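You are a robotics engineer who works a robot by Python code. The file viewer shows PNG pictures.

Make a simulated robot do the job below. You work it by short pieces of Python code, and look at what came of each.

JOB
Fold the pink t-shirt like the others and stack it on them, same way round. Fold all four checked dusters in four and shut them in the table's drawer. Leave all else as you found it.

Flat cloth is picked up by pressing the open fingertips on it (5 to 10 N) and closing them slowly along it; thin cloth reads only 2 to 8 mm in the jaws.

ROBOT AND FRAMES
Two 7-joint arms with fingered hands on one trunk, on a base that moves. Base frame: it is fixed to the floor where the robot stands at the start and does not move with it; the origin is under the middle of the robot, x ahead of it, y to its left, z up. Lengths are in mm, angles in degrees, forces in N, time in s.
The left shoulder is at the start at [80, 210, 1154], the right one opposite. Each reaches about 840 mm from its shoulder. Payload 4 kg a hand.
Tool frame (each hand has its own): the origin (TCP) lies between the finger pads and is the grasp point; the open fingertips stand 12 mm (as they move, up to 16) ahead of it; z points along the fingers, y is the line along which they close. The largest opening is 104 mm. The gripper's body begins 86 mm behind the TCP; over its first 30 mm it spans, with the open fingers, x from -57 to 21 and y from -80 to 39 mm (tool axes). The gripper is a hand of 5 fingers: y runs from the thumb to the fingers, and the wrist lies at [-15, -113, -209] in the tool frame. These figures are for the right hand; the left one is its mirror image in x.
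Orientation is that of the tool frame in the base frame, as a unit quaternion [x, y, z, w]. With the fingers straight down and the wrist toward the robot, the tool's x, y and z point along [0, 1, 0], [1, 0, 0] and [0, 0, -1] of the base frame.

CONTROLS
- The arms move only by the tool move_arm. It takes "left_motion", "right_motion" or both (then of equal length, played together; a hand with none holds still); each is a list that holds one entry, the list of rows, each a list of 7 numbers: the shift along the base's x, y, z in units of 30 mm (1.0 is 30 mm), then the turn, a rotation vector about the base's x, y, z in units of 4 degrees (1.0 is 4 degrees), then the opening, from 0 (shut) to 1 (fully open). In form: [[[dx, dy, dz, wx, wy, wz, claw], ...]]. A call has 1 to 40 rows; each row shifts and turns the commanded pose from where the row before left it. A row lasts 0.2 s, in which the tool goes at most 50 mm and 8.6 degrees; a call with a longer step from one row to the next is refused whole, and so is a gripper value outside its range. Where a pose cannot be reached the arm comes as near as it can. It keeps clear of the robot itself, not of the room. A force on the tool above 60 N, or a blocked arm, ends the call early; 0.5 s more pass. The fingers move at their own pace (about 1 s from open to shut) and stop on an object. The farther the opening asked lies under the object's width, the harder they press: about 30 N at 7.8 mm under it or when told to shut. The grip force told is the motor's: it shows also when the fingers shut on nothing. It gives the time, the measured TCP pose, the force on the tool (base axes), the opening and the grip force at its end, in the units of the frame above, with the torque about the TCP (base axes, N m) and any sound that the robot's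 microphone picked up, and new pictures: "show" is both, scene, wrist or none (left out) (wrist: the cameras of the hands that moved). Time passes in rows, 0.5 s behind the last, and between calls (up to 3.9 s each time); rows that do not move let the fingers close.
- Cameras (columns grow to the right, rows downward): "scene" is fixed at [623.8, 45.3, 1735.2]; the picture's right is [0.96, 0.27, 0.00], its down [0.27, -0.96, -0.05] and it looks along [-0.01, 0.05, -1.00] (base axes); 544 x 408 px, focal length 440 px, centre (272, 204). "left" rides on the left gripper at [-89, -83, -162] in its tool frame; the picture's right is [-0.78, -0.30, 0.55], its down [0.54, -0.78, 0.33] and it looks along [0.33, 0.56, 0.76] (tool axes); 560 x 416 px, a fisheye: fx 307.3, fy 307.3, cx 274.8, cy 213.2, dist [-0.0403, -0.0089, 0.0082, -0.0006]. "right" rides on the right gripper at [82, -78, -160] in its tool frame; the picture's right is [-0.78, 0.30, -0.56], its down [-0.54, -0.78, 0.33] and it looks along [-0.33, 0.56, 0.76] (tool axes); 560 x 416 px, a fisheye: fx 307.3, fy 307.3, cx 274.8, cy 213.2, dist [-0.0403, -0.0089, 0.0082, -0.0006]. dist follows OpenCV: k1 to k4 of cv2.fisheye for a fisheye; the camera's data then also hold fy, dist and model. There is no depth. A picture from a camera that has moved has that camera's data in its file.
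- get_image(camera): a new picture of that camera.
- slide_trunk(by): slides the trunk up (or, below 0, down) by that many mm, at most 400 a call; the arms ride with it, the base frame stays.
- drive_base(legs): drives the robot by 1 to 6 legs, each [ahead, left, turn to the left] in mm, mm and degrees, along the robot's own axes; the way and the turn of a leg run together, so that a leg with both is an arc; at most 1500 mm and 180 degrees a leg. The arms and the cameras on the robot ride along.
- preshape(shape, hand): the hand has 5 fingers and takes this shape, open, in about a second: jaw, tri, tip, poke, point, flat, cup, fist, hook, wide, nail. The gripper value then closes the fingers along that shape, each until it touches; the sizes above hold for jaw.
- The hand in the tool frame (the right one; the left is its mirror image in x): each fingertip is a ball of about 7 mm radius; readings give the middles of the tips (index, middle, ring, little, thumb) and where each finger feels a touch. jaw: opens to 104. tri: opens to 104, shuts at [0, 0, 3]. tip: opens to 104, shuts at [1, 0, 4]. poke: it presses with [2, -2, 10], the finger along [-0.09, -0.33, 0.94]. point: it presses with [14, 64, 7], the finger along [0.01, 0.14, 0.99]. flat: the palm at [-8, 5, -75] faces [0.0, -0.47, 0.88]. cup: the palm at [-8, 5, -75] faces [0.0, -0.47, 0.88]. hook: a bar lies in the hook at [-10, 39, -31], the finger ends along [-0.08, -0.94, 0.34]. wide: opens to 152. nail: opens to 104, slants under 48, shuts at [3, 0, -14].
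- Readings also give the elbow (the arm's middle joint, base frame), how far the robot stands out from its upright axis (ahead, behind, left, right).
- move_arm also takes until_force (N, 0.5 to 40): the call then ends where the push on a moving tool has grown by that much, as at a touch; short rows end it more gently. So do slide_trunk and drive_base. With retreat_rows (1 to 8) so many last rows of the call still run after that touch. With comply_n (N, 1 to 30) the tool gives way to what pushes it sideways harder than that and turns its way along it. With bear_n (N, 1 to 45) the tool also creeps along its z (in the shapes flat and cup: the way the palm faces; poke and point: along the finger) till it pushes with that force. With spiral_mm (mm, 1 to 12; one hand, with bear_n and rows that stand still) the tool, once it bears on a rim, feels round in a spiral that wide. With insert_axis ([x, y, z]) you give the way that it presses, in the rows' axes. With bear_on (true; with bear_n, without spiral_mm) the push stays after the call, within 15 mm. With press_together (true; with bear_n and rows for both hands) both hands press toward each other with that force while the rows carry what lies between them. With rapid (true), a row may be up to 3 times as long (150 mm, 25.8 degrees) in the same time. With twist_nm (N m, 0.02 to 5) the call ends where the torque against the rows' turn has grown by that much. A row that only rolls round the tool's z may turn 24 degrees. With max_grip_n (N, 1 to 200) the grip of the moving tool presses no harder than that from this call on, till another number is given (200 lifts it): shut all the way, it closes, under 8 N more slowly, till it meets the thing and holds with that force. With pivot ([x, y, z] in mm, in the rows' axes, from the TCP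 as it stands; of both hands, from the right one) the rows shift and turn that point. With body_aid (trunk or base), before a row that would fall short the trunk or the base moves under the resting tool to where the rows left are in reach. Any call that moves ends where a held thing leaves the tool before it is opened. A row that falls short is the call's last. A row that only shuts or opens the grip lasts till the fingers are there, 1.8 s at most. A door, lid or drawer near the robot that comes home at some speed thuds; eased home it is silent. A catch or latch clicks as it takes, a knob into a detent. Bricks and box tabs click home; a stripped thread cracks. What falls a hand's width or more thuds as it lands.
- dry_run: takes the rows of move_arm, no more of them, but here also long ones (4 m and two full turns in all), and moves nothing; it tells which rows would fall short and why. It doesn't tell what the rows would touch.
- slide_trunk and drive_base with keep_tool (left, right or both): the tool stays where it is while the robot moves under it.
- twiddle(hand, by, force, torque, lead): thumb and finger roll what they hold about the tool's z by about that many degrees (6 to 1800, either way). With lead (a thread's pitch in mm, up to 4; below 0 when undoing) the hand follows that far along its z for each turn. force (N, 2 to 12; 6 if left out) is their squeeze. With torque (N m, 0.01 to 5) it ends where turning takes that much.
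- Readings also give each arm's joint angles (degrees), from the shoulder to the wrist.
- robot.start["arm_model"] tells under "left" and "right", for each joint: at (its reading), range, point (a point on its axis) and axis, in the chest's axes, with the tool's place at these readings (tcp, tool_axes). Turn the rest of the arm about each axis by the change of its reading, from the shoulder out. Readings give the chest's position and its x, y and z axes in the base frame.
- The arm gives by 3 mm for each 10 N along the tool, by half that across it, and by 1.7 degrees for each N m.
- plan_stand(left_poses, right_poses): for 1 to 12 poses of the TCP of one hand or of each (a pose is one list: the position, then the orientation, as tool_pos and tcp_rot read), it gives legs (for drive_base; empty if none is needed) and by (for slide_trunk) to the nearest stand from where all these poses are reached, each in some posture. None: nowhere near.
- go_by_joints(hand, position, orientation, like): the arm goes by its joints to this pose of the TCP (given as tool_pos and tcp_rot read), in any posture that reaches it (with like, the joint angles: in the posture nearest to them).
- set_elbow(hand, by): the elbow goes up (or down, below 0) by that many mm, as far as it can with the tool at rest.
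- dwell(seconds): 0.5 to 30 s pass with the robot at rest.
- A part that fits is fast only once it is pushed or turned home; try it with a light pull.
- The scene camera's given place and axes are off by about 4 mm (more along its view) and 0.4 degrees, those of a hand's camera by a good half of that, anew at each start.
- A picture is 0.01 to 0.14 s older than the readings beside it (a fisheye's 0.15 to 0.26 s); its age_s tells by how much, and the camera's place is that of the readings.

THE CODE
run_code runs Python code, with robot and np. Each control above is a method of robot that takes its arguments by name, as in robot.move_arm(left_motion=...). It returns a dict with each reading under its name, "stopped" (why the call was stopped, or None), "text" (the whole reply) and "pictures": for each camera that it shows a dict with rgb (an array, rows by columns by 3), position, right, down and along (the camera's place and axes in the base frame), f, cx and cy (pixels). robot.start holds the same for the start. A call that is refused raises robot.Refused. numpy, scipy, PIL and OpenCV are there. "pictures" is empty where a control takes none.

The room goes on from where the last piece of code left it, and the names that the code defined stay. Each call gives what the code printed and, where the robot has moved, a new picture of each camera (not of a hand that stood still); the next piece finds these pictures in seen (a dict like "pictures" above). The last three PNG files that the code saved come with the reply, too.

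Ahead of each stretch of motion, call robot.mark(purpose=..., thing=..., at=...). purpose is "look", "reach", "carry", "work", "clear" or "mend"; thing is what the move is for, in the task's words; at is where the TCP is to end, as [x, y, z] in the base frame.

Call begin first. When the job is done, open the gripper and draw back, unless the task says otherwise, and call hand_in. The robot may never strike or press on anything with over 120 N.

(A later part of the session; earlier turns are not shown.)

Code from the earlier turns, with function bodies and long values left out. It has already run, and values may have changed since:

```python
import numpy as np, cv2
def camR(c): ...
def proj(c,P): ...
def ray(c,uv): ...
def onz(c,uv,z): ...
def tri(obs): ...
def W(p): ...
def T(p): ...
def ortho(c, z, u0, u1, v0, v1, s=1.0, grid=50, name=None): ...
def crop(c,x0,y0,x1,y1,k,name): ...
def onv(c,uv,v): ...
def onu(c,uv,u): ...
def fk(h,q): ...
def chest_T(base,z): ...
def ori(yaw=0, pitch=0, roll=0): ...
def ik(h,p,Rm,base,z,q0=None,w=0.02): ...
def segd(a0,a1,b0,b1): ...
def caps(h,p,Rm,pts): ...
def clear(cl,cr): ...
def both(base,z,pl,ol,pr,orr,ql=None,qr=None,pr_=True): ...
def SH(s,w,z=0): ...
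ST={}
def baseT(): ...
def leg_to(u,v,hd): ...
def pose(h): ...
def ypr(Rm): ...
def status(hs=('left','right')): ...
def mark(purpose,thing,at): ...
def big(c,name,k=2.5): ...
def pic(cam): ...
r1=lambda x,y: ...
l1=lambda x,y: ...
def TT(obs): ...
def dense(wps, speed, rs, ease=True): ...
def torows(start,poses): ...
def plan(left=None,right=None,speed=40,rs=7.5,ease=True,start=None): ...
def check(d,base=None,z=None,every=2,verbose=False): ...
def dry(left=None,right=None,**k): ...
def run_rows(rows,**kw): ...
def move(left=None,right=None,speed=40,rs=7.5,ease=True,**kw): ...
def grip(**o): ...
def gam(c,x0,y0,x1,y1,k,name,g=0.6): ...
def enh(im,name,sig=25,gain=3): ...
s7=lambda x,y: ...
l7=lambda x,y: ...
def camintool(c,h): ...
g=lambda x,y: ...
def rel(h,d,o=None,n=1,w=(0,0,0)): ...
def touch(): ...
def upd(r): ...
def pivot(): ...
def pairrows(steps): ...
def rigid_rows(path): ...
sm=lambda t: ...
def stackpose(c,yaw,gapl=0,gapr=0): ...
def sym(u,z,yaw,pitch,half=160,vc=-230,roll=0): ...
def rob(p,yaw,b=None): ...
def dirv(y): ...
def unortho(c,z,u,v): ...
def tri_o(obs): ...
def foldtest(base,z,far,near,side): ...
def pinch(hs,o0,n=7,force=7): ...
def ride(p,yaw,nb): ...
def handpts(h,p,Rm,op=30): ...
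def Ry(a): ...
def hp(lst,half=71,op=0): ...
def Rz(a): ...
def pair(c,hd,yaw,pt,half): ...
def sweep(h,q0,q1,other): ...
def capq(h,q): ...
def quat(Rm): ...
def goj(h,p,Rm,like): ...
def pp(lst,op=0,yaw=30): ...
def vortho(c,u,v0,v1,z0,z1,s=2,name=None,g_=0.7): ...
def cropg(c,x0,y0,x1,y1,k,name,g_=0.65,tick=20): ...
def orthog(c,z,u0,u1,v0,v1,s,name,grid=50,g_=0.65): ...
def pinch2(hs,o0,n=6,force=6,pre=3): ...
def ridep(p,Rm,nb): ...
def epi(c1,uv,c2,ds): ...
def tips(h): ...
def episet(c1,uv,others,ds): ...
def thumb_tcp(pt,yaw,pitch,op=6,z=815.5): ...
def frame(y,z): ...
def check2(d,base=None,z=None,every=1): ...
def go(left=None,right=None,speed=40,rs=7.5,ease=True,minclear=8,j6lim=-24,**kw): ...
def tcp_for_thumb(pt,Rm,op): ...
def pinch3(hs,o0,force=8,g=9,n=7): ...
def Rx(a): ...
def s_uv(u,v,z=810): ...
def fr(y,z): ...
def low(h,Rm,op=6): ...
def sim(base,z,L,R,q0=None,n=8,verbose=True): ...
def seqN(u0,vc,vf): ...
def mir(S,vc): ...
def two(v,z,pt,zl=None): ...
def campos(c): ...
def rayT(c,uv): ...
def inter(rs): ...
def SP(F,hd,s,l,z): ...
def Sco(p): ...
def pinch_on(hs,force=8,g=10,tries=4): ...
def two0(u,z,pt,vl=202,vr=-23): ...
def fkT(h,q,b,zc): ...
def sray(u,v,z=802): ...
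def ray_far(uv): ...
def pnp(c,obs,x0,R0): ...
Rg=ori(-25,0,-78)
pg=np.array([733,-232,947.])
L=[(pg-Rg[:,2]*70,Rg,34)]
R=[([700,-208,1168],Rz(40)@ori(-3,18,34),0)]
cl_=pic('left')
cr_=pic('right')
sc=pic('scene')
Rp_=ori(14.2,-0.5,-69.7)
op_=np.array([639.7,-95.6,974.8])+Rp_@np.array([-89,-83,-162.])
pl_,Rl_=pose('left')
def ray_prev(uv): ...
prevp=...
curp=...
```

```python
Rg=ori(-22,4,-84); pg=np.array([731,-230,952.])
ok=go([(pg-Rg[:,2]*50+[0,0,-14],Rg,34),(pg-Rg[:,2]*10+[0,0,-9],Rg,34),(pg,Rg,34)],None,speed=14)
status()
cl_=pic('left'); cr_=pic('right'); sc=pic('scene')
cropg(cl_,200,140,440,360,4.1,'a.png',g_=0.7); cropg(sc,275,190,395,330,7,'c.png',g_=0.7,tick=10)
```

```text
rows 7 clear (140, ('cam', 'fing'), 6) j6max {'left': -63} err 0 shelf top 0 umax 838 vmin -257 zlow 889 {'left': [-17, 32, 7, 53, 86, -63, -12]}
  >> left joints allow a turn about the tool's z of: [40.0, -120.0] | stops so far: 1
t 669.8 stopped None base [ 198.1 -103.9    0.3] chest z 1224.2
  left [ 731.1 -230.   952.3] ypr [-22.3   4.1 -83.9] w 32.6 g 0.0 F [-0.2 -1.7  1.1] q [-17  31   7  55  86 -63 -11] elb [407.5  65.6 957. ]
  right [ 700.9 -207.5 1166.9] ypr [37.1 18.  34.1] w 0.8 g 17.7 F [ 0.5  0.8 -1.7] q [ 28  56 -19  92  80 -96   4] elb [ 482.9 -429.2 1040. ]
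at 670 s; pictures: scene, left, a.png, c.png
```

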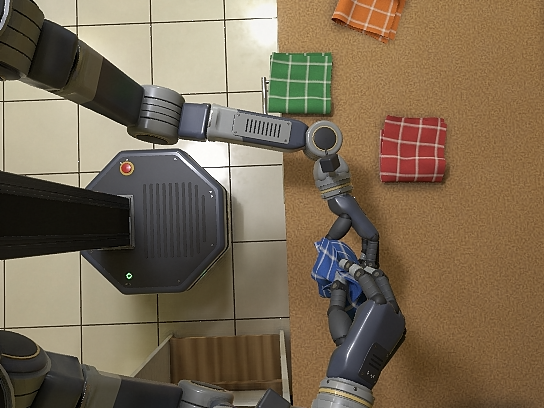

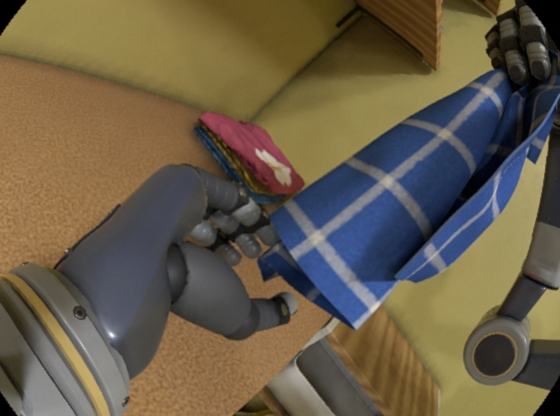

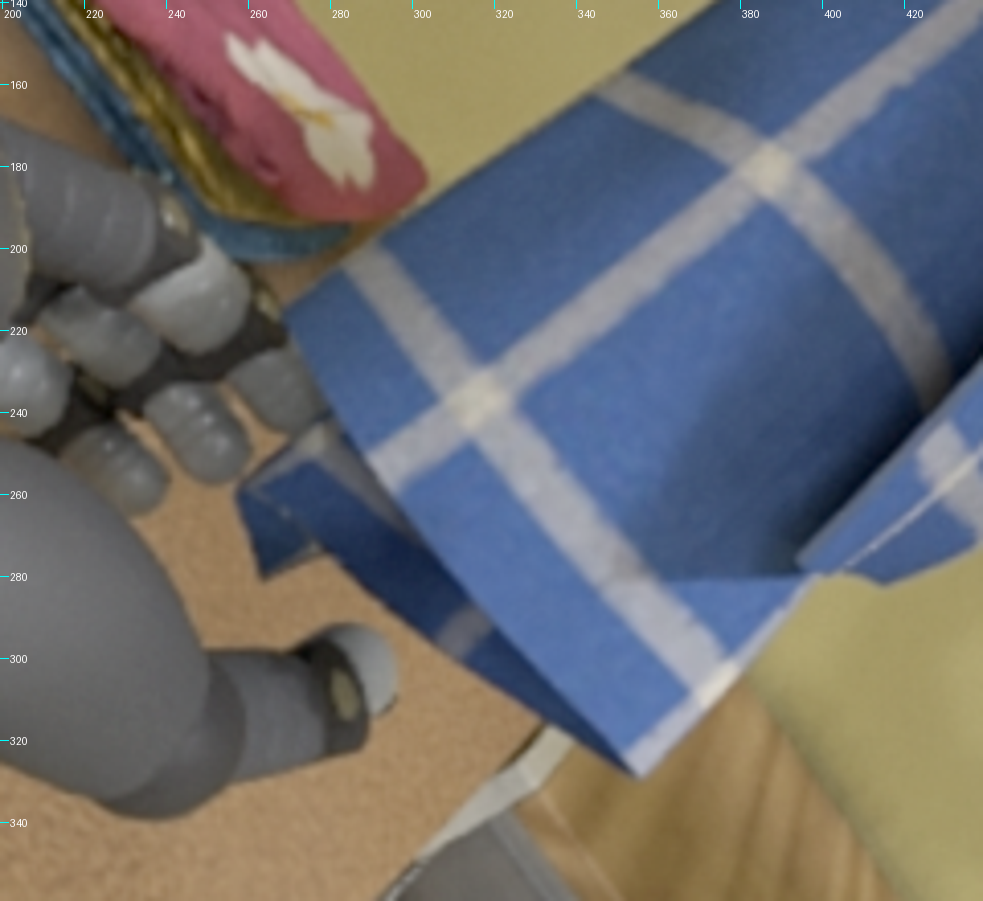

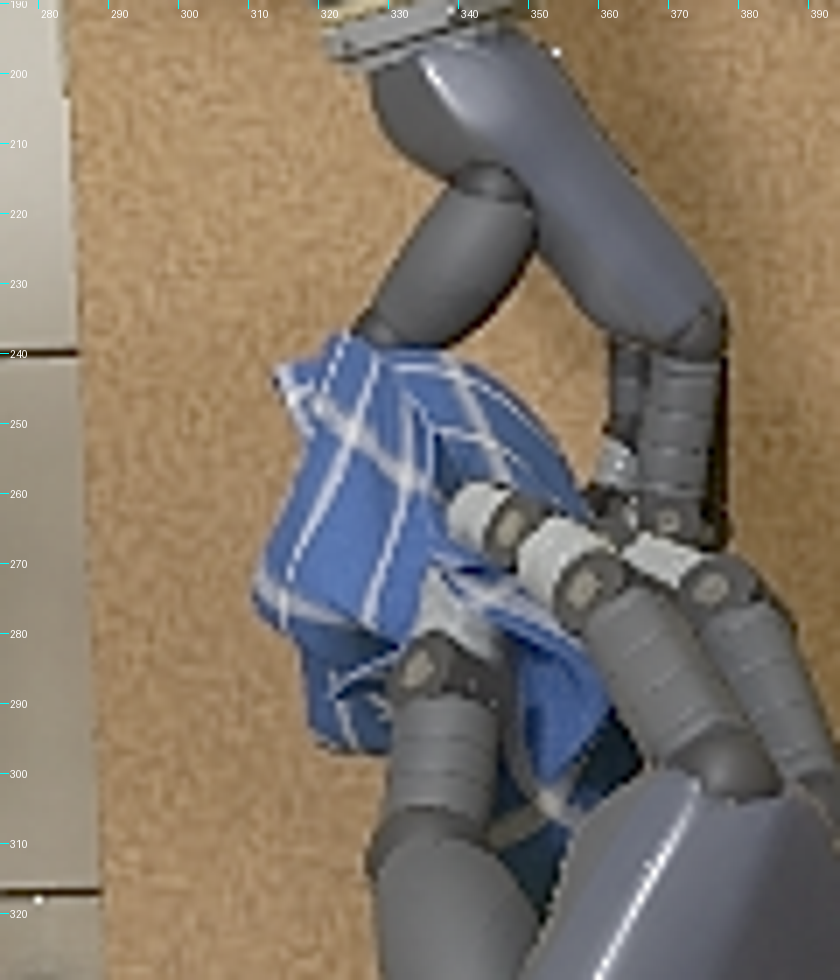

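```python
def mkray(p0,R0,h='left'):
    off=np.array([-89,-83,-162.]) if h=='left' else np.array([82,-78,-160.])
    c=cl_ if h=='left' else cr_; pc,Rc_=pose(h)
    return lambda uv:(np.array(p0)+R0@off,R0@(Rc_.T@rayT(c,uv)[1]))
rp=mkray([762.4,-170.1,961.5],ori(-24.9,0,-78.4)); pl_,Rl_=pose('left')
for n_,a,b in [('tip',(310,294),(264,280)),('b',(308,285),(257,259)),('d',(324,274),(277,247)),('e',(349,319),(311,296)),('h',(361,284),(316,237))]:
    p,e=inter([rp(a),rayT(cl_,b)]); print(n_,np.round(p),e,np.round(Rl_.T@(p-pl_)))
cropg(cl_,240,225,330,315,10,'a.png',g_=0.5)
```

```text
tip [ 729. -241.  935.] [2.4, 2.4] [16.  1. 13.]
b [ 738. -211.  958.] [2.5, 2.5] [ -3.  -0. -20.]
d [ 738. -220.  969.] [2.2, 2.2] [-16.   4. -13.]
e [ 702. -190.  982.] [3.3, 3.3] [-30. -39. -29.]
h [ 721. -176. 1009.] [1.7, 1.7] [-53. -25. -52.]
at 670 s; pictures: a.png
```

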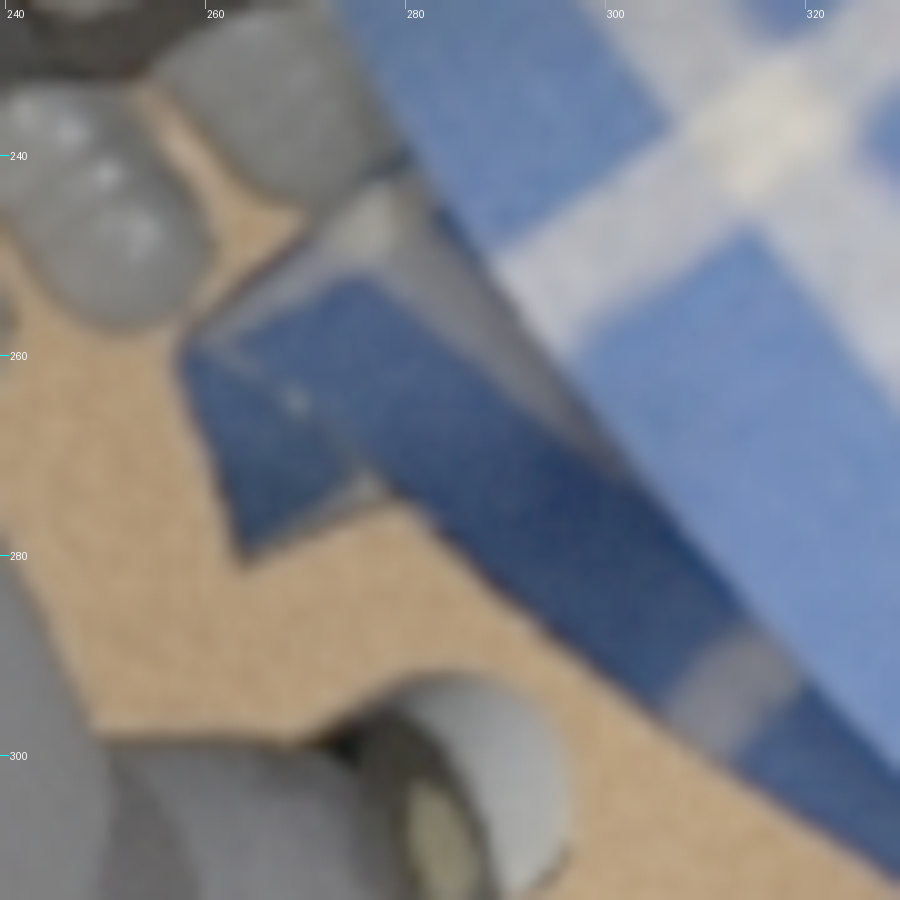

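```python
mark('work','take the corner of the blue duster',[730,-232,959])
run_rows({'left':rel('left',(-0.5,-2,6.5),24)+rel('left',(0,0,0),12)+rel('left',(0,0,0),0,4)},max_grip_n=17); status(('left',)); print(ST['left_fingertips'])
cl_=pic('left'); cropg(cl_,220,200,350,330,7,'a.png',g_=0.55)
```

```text
>> left joints allow a turn about the tool's z of: [40.0, -120.0] | stops so far: 1
t 672.4 stopped None base [ 198.1 -103.9    0.3] chest z 1224.2
  left [ 730.4 -232.   958.6] ypr [-22.2   4.  -83.9] w 4.5 g 17.0 F [ 0.2 -2.1  1.8] q [-17  31   7  56  86 -63 -10] elb [406.3  64.9 957. ]
[[-5.0, 9.0, 3.9], [11.1, 6.7, 2.4], [28.1, 4.3, 0.1], [43.1, 6.3, -11.7], [0.3, -2.9, -0.4]]
at 672 s; pictures: scene, left, a.png
```

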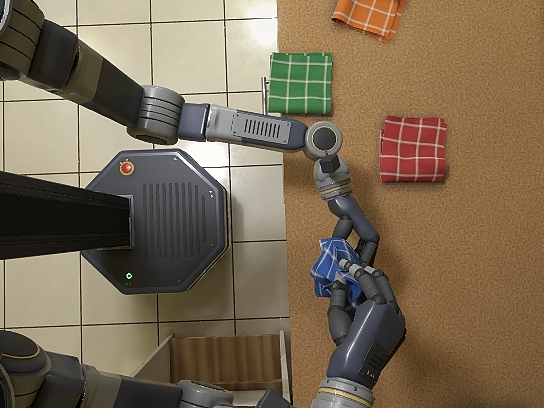

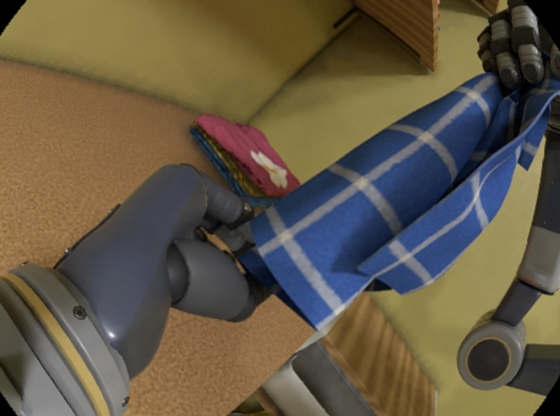

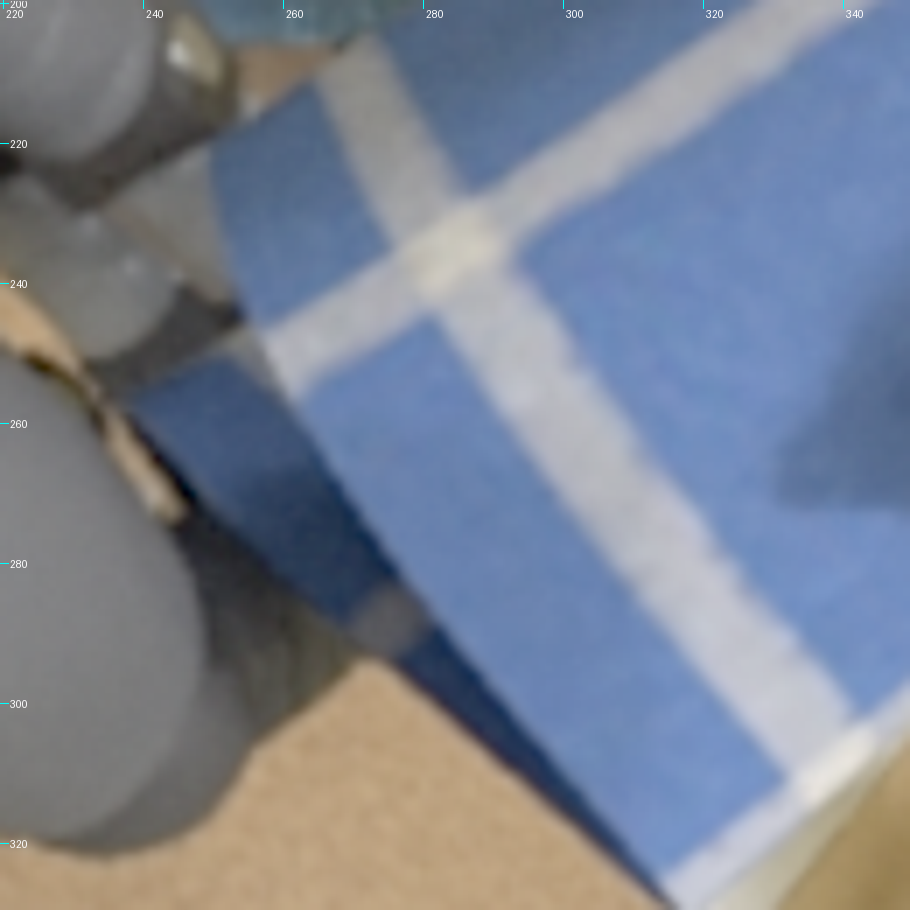

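```python
mark('carry','blue duster',[705,-90,1110])
L=[([722,-175,1010],ori(-14,10,-48),0),([708,-90,1110],ori(0,22,-8),0)]
R=[([700,-265,1160],ori(24,16,42),0),([700,-295,1095],ori(10,14,52),0)]
ok=go(L,R,speed=22)
status()
cl_=pic('left'); cr_=pic('right'); sc=pic('scene')
cropg(cl_,200,120,560,416,2.8,'a.png',g_=0.7); cropg(cr_,20,100,400,416,2.6,'b.png',g_=0.7); cropg(sc,265,160,405,330,6,'c.png',g_=0.7,tick=10)
```

```text
rows 13 clear (116, ('hand', 'fing'), 5) j6max {'left': -61, 'right': -91} err 0 shelf top 0 umax 807 vmin -542 zlow 914 {'left': [-18, 41, -16, 113, -14, -98, 28], 'right': [39, 35, -13, 97, 75, -91, 8]}
  >> left joints allow a turn about the tool's z of: [230.0, -150.0] | right joints allow a turn about the tool's z of: [180.0, -110.0] | stops so far: 1
t 676.4 stopped None base [ 198.1 -103.9    0.3] chest z 1224.2
  left [ 708.2  -90.2 1110.5] ypr [-0.2 22.  -8. ] w 0.0 g 17.1 F [ 0.1 -2.3 -1. ] q [-17  41 -17 114 -13 -99  28] elb [452.8  59.4 986. ]
  right [ 699.3 -294.8 1094.7] ypr [10.2 13.8 51.8] w 0.8 g 17.7 F [0.5 2.3 0.5] q [ 39  35 -12  98  75 -92   8] elb [ 395.5 -413.7  967. ]
at 677 s; pictures: scene, right, left, a.png, b.png, c.png
```

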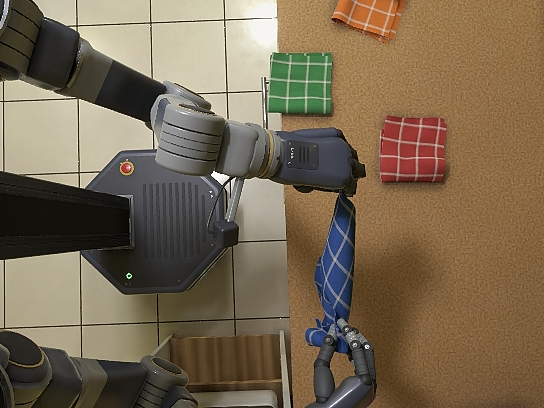

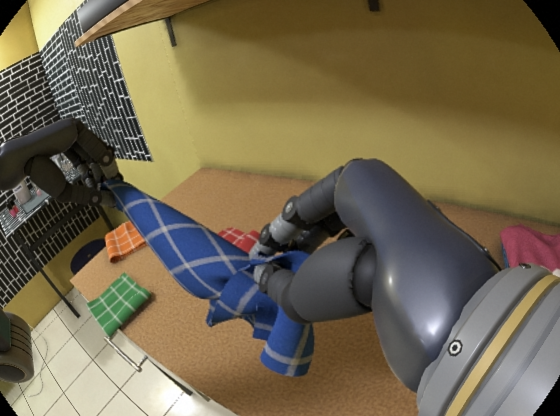

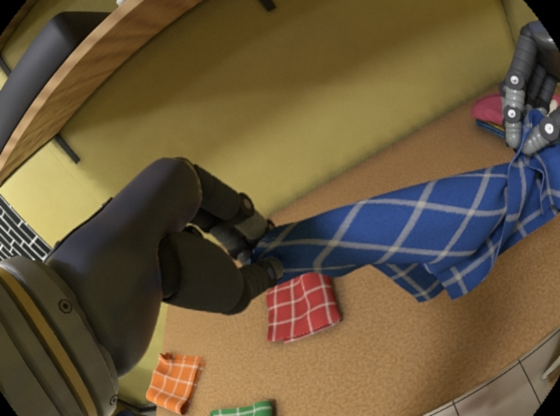

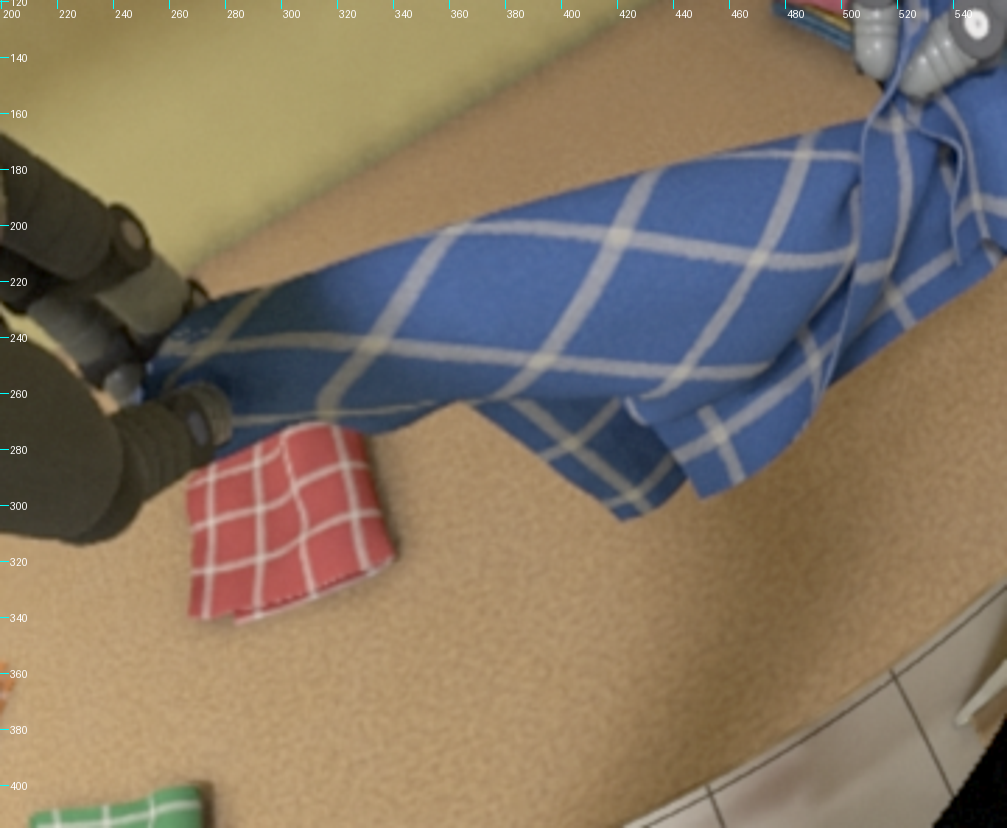

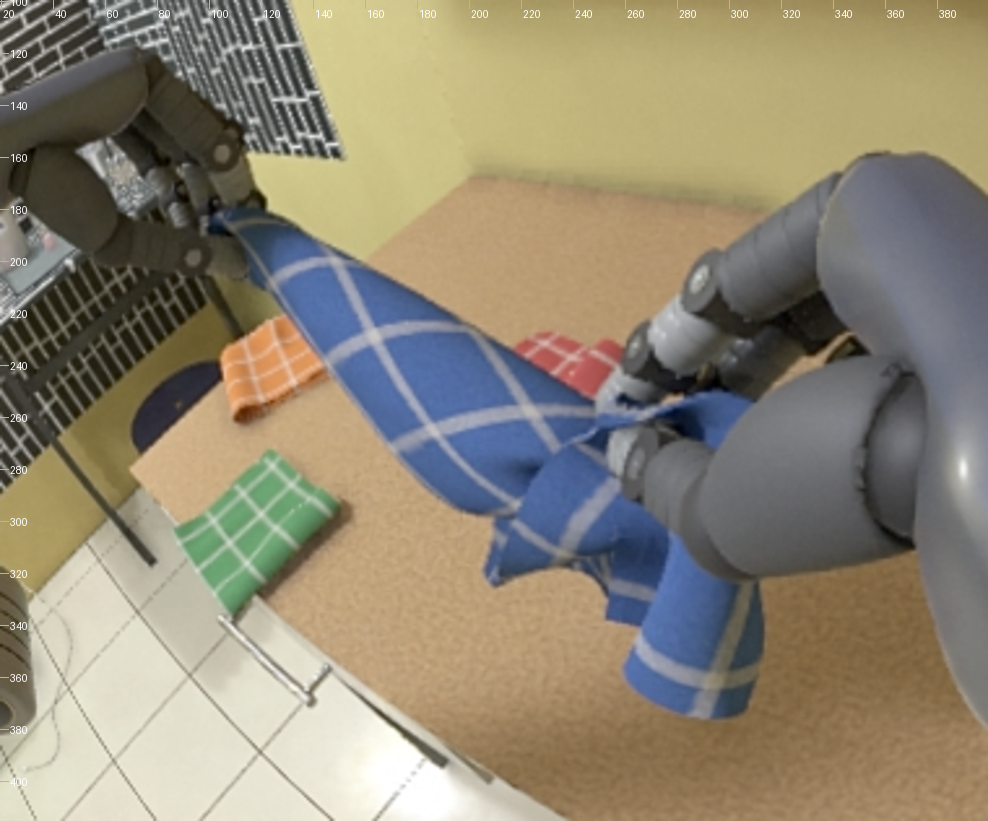

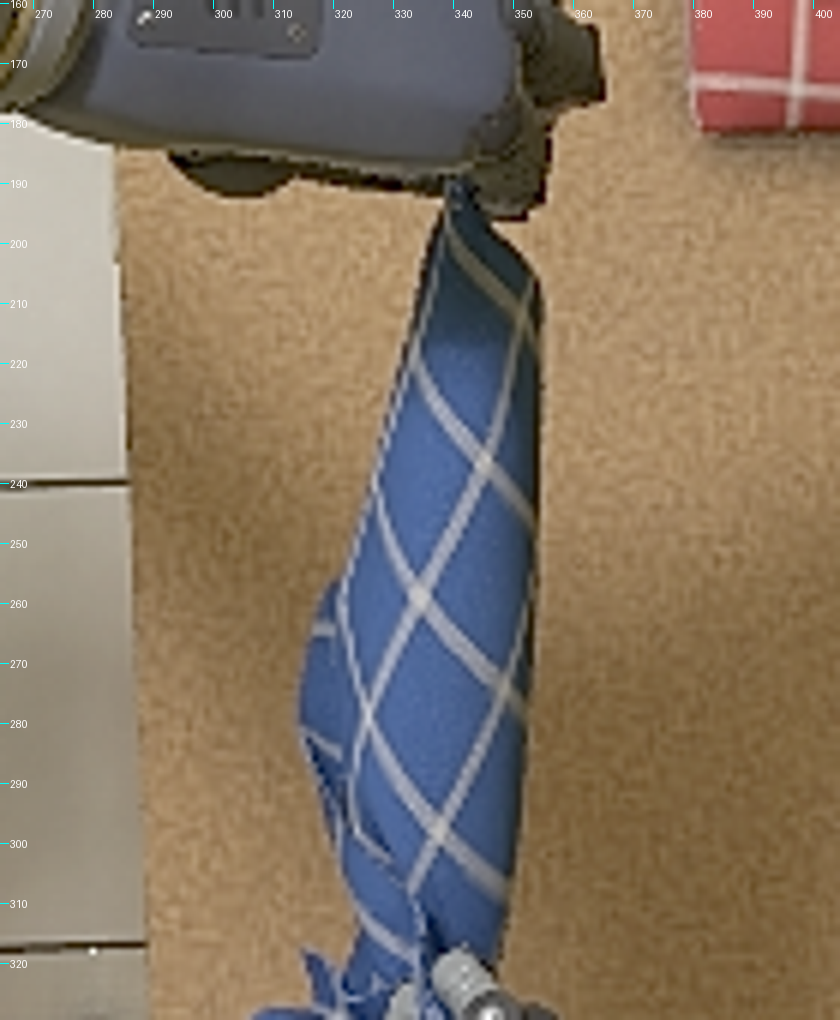

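```python
mark('clear','blue duster',[690,-320,1060])
grip(right=[20,36,40])
mark('carry','blue duster',[708,-110,1185])
L=[([708,-95,1150],ori(0,24,0),0),([708,-110,1185],ori(0,27,6),0)]
R=[([692,-325,1085],ori(6,10,56),40),([670,-285,975],ori(-4,2,68),34)]
ok=go(L,R,speed=24)
status()
cl_=pic('left'); cr_=pic('right'); sc=pic('scene')
cropg(cl_,200,160,480,416,3.5,'a.png',g_=0.7); cropg(cr_,0,40,340,416,2.7,'b.png',g_=0.7); cropg(sc,265,140,405,310,6,'c.png',g_=0.7,tick=10)
```

```text
>> right joints allow a turn about the tool's z of: [180.0, -110.0] | stops so far: 1
rows 8 clear (176, ('fing', 'fing'), 0) j6max {'left': -101, 'right': -82} err 0 shelf top 0 umax 755 vmin -571 zlow 939 {'left': [-23, 58, -25, 104, -25, -110, 26], 'right': [41, 10, -11, 98, 72, -82, 6]}
  >> left joints allow a turn about the tool's z of: [180.0, -110.0] | right joints allow a turn about the tool's z of: [190.0, -150.0] | stops so far: 1
t 681.5 stopped None base [ 198.1 -103.9    0.3] chest z 1224.2
  left [ 707.7 -109.4 1184.8] ypr [-0.1 27.1  6. ] w 0.0 g 17.0 F [-0.3 -0.6 -1.4] q [ -23   58  -25  105  -26 -111   25] elb [ 505.8   18.3 1051. ]
  right [ 669.9 -284.8  975.2] ypr [-4.   2.1 67.9] w 35.6 g 0.1 F [-0.9  2.9 -1.8] q [ 40   9 -10  99  72 -83   6] elb [ 297.2 -333.8  925. ]
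at 682 s; pictures: scene, right, left, a.png, b.png, c.png
```

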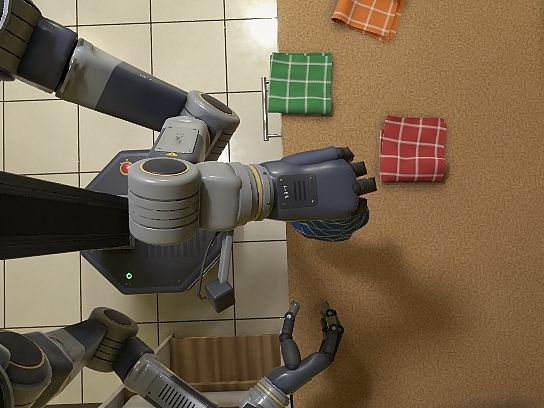

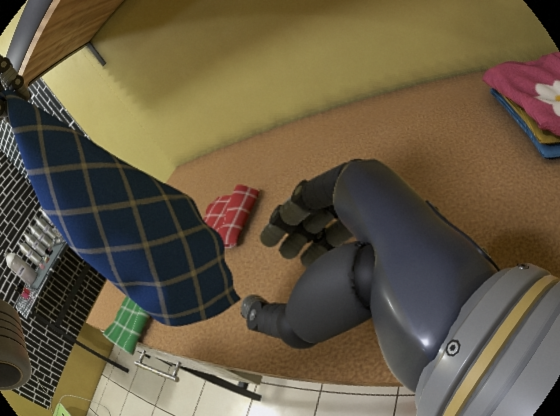

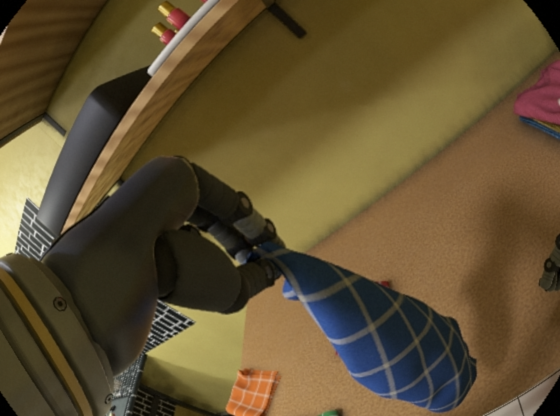

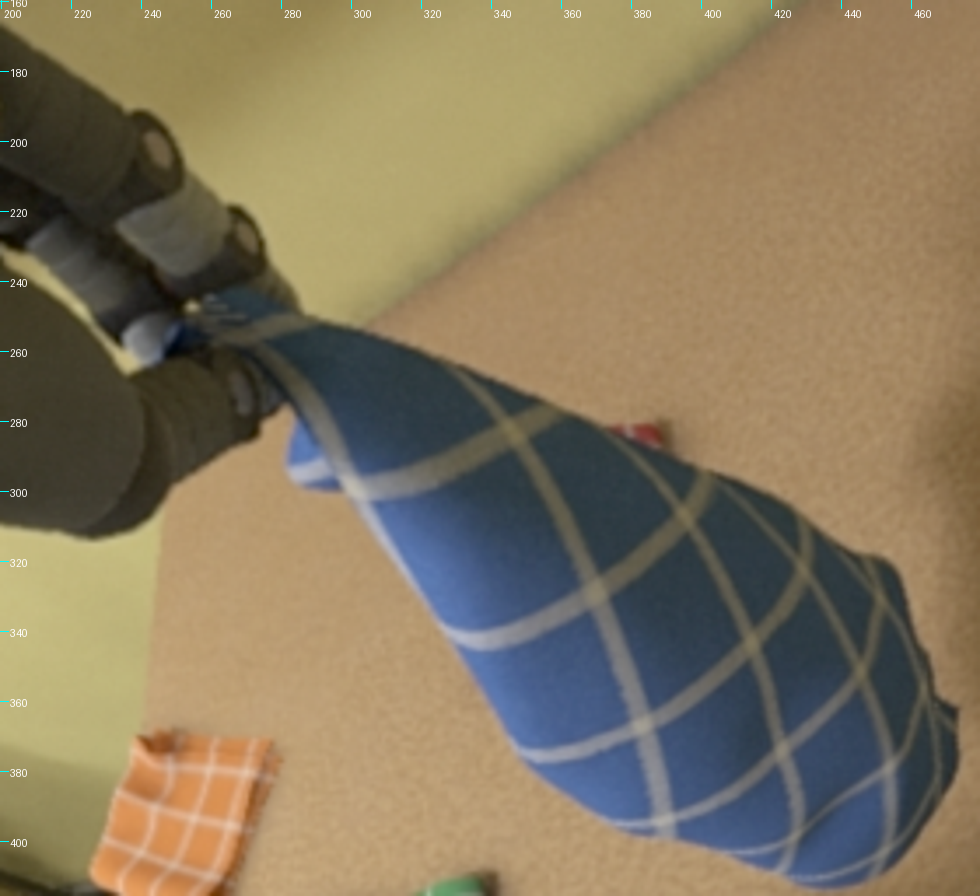

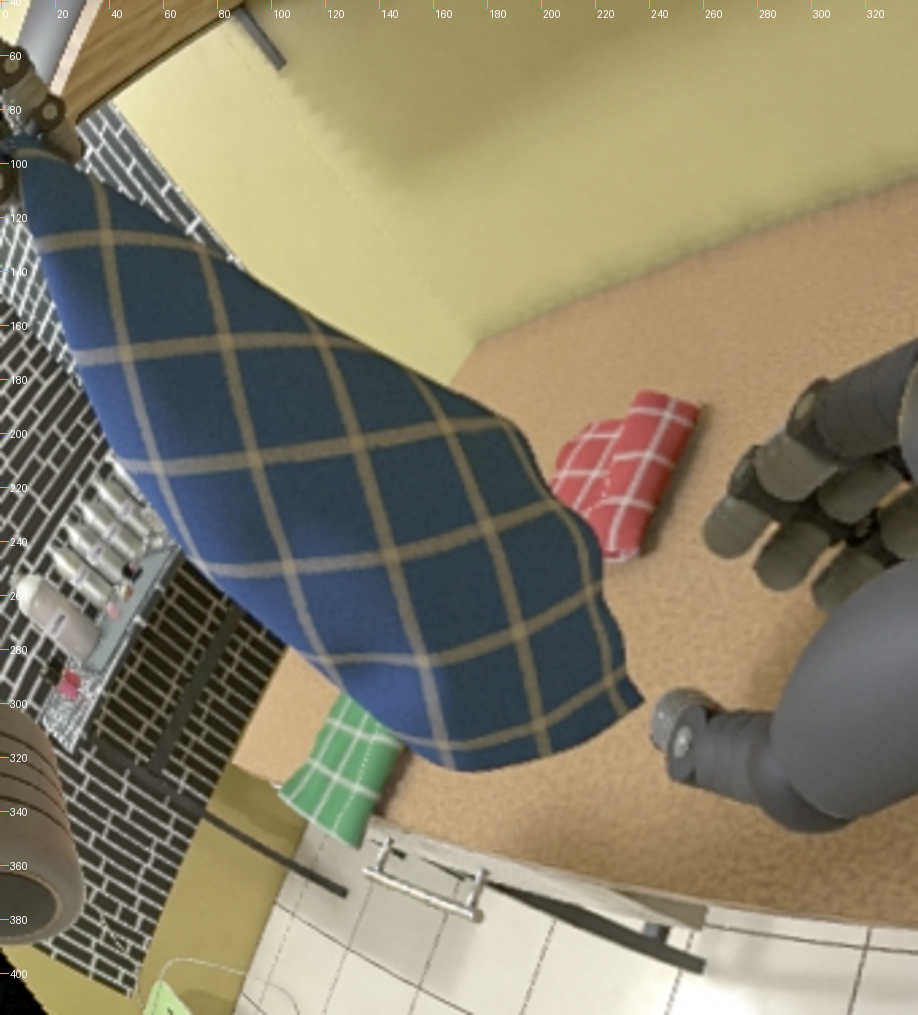

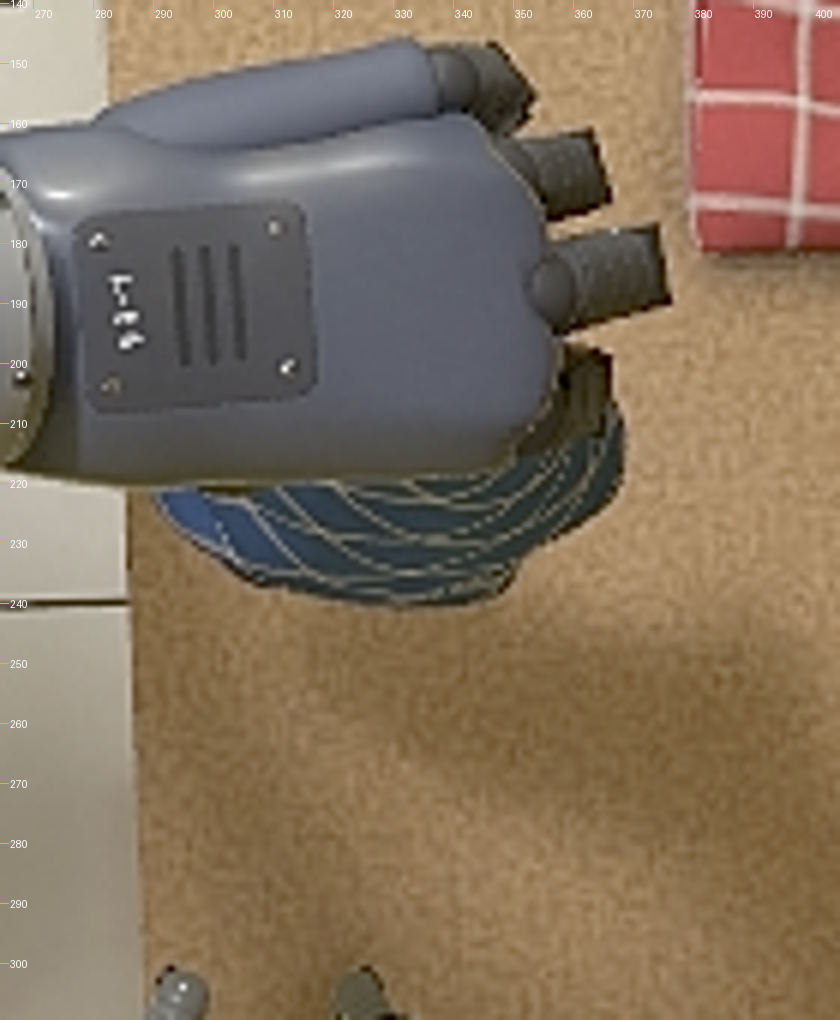

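```python
for yw,pt,rl in [(-110,20,-10),(-130,15,-20),(-150,10,-20),(-130,20,0)]:
    L=[([705,-120,1185],ori(yw/2,25,rl/2),0),([700,-130,1185],ori(yw,pt,rl),0)]
    rows,d=plan(L,None,30); print(yw,pt,rl); check2(d)
    print(robot.dry_run(left_motion=[rows['left'][:40]])['text'][:160])
```

```text
-110 20 -10
rows 17 clear (212, ('fing', 'fing'), 16) j6max {'left': -100} err 0 shelf top 0 umax 860 vmin -222 zlow 1196 {'left': [-3, 84, -20, 39, 89, -115, -58]}
every row is in reach
left fingertips at the last pose, as now bent (base frame): [[697.0, 81.0, 1185.0], [716.0, 82.0, 1182.0], [734.0, 86.0, 1181.0], [751.0, 
-130 15 -20
rows 21 clear (210, ('fing', 'fing'), 19) j6max {'left': -101} err 32 shelf top 0 umax 887 vmin -222 zlow 1192 {'left': [-4, 105, -107, 23, 164, -115, -81]}
left hand would fall short: row 19, 20 (row 19: joint 6 at its end (1 is at the shoulder); short by 1.0 mm and 5.0 degrees; no clear posture reaches the last po
-150 10 -20
rows 23 clear (208, ('fing', 'fing'), 22) j6max {'left': -102} err 59 shelf top 0 umax 888 vmin -222 zlow 1192 {'left': [-7, 111, -119, 32, 164, -115, -97]}
left hand would fall short: row 19, 20, 21, 22, 23 (row 19: joint 6 at its end (1 is at the shoulder); short by 1.0 mm and 7.0 degrees; no clear posture reaches
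-130 20 0
rows 19 clear (212, ('fing', 'fing'), 18) j6max {'left': -100} err 0 shelf top 0 umax 878 vmin -223 zlow 1199 {'left': [-1, 94, -51, 26, 118, -115, -82]}
every row is in reach
left fingertips at the last pose, as now bent (base frame): [[695.0, 83.0, 1183.0], [714.0, 80.0, 1184.0], [732.0, 78.0, 1185.0], [747.0,
at 686 s; pictures: scene
```

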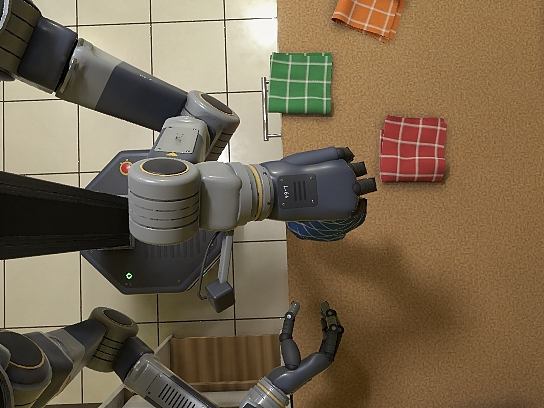

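```python
import inspect
status()
sc=robot.get_image(camera='scene')['pictures']['scene']
cl_=robot.get_image(camera='left')['pictures']['left']
cr_=robot.get_image(camera='right')['pictures']['right']
from PIL import Image
Image.fromarray(sc['rgb']).resize((1088,816),Image.LANCZOS).save('s.png')
Image.fromarray(cl_['rgb']).resize((1120,832),Image.LANCZOS).save('l.png')
Image.fromarray(cr_['rgb']).resize((1120,832),Image.LANCZOS).save('r.png')
```

```text
t 681.5 stopped None base [ 198.1 -103.9    0.3] chest z 1224.2
  left [ 707.7 -109.4 1184.8] ypr [-0.1 27.1  6. ] w 0.0 g 17.0 F [-0.3 -0.6 -1.4] q [ -23   58  -25  105  -26 -111   25] elb [ 505.8   18.3 1051. ]
  right [ 669.9 -284.8  975.2] ypr [-4.   2.1 67.9] w 35.6 g 0.1 F [-0.9  2.9 -1.8] q [ 40   9 -10  99  72 -83   6] elb [ 297.2 -333.8  925. ]
at 686 s; pictures: s.png, l.png, r.png
```

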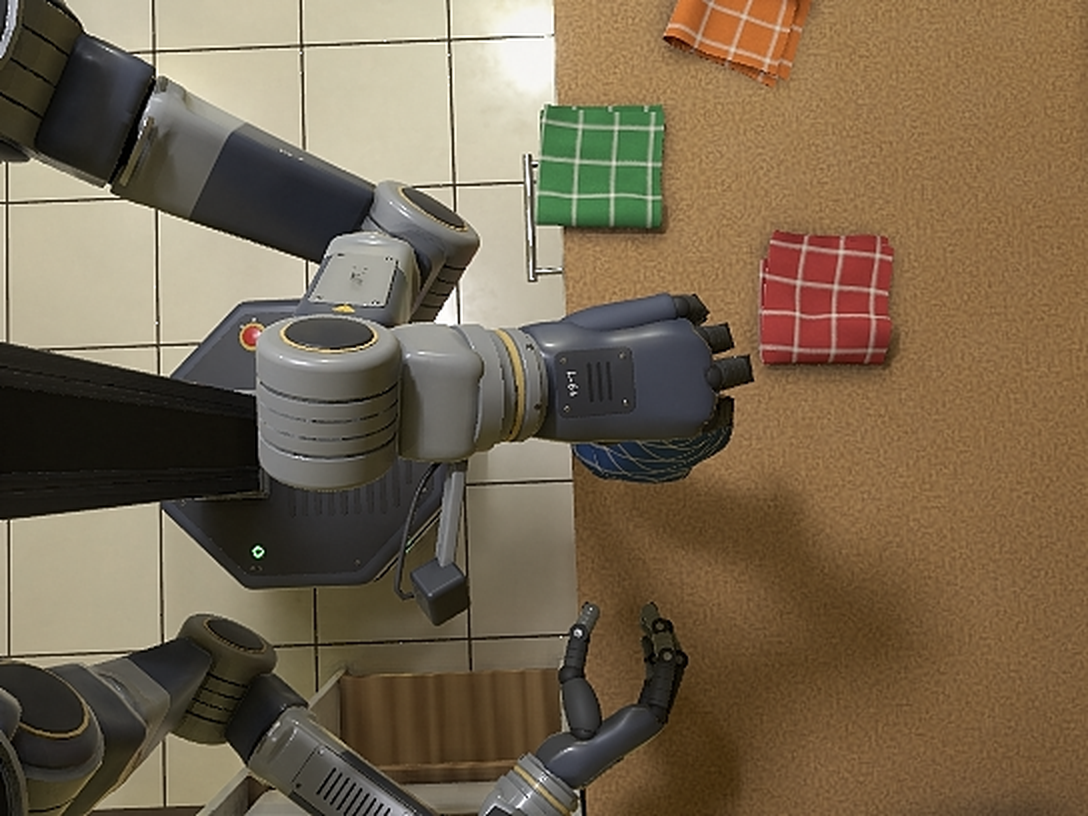

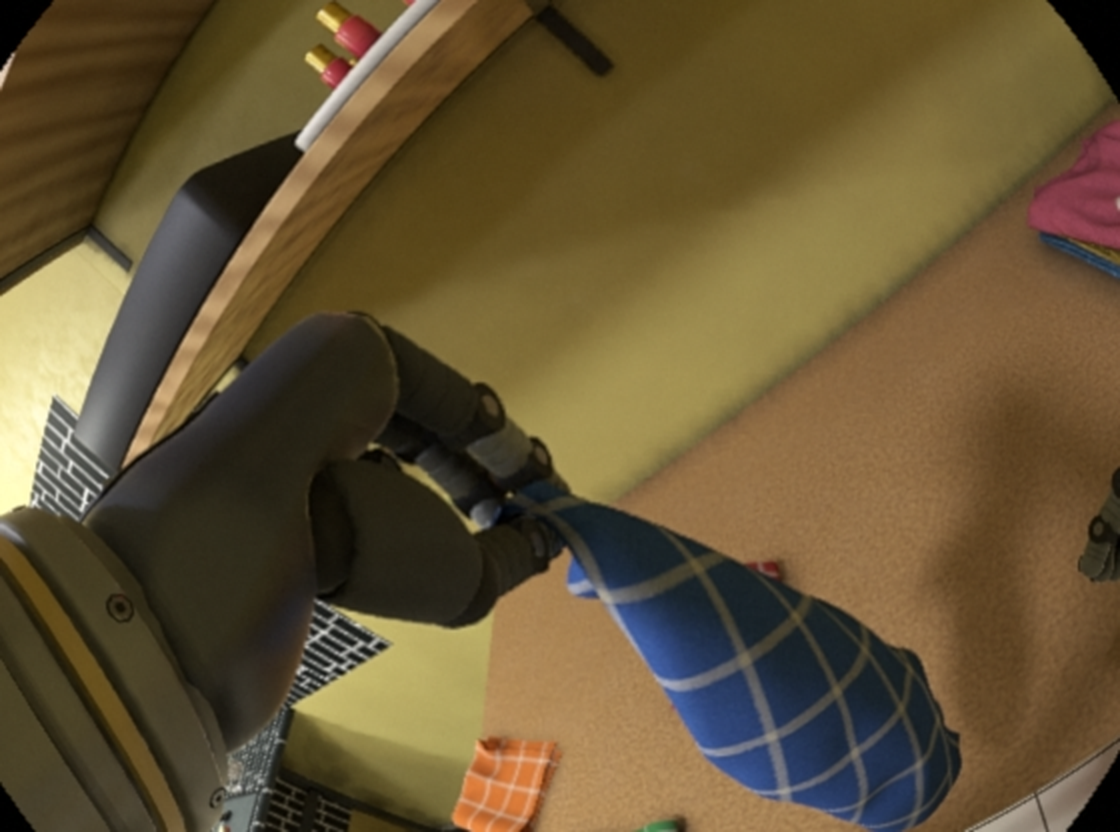

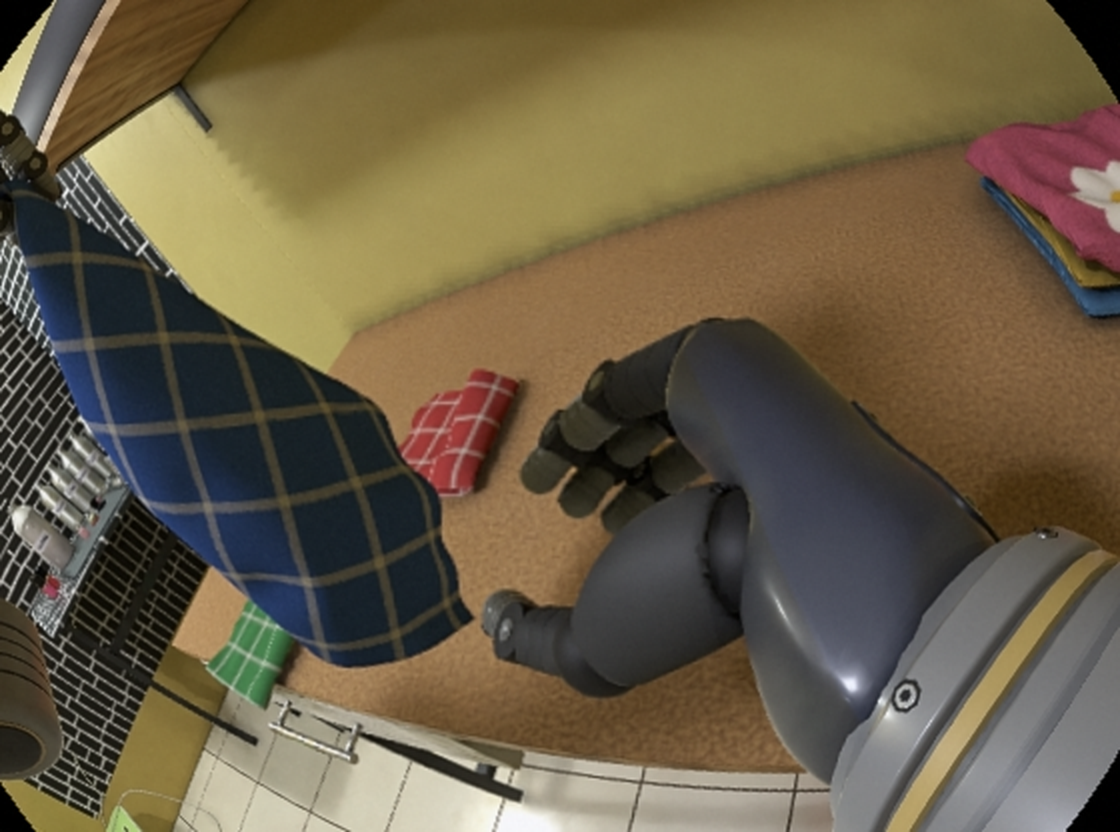

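```python
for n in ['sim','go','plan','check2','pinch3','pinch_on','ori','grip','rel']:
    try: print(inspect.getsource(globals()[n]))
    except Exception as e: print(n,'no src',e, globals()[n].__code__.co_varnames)
print(np.round(ori(-90,15,55),2))
am=robot.start['arm_model']['left']
print([j['range'] for j in am['joints']] if 'joints' in am else am)
```

```text
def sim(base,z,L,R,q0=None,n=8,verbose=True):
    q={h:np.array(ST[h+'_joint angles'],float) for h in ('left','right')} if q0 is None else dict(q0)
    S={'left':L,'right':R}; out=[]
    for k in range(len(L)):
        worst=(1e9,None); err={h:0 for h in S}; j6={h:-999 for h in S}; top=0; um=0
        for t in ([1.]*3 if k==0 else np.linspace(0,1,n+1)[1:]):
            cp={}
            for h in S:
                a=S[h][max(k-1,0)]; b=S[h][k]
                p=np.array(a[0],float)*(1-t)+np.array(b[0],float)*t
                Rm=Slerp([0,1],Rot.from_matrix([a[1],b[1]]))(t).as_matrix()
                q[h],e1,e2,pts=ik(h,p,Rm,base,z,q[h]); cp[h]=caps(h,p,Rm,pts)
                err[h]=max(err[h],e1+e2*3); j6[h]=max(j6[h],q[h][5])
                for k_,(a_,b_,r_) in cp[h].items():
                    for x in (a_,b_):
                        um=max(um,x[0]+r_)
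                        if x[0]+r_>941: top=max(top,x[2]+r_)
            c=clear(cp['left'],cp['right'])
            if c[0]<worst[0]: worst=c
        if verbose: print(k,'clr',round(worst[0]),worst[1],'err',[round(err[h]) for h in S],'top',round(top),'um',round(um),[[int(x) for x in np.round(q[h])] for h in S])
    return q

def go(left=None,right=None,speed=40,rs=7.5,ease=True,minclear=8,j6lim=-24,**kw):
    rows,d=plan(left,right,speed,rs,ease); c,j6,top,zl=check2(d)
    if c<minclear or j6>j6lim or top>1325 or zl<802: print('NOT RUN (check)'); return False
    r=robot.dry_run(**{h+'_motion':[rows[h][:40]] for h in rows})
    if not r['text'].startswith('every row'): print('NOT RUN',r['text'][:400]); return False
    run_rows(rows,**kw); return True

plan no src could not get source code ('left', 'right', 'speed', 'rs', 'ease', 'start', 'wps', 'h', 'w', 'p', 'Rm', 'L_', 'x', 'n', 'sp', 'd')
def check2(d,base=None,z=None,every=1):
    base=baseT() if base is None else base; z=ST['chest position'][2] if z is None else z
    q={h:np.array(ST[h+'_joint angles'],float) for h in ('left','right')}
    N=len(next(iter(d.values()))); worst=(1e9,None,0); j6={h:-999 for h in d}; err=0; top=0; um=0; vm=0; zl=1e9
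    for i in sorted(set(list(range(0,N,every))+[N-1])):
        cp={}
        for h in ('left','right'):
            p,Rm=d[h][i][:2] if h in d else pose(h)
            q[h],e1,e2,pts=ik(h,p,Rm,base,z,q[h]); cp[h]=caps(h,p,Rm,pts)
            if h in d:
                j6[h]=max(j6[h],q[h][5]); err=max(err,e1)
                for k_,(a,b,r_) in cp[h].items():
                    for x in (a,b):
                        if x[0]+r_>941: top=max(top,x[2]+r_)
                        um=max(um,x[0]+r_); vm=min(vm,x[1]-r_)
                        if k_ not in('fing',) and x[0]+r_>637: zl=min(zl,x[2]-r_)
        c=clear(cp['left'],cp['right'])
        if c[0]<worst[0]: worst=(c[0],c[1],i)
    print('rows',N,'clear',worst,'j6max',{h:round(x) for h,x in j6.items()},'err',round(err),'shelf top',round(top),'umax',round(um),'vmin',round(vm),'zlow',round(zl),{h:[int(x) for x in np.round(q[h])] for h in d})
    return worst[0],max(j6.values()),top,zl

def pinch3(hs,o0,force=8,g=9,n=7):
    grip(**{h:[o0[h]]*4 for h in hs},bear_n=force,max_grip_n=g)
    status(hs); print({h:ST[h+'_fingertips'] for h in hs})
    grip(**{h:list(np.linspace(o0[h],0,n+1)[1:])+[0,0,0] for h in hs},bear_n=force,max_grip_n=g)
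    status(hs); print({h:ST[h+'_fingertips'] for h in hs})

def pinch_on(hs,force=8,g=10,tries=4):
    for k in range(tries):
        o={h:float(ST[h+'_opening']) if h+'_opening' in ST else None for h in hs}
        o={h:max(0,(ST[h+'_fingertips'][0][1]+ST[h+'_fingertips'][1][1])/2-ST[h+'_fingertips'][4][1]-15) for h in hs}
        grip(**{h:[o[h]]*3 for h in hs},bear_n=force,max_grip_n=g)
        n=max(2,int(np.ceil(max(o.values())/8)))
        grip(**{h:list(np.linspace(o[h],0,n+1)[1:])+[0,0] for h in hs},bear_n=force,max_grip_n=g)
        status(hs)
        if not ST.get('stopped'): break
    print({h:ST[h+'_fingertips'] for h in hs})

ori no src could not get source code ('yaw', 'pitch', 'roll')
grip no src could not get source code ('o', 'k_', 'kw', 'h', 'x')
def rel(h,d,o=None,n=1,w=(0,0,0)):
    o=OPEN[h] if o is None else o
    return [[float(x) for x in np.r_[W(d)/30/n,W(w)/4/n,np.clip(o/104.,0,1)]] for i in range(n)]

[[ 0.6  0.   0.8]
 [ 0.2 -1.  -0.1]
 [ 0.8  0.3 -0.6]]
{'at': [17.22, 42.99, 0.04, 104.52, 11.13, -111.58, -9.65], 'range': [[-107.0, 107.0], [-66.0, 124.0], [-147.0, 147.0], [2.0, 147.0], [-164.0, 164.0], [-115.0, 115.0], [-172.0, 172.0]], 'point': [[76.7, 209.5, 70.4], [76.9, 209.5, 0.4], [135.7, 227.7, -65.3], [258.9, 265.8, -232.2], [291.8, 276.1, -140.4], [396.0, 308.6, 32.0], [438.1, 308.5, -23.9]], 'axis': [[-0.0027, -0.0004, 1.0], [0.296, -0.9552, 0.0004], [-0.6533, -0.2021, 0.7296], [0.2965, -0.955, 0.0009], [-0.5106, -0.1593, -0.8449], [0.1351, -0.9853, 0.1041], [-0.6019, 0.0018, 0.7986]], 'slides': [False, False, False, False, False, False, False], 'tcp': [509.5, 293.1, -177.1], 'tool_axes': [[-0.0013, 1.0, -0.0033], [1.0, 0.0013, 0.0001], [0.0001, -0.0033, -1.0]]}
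at 686 s; pictures: none, as the robot has not moved
```

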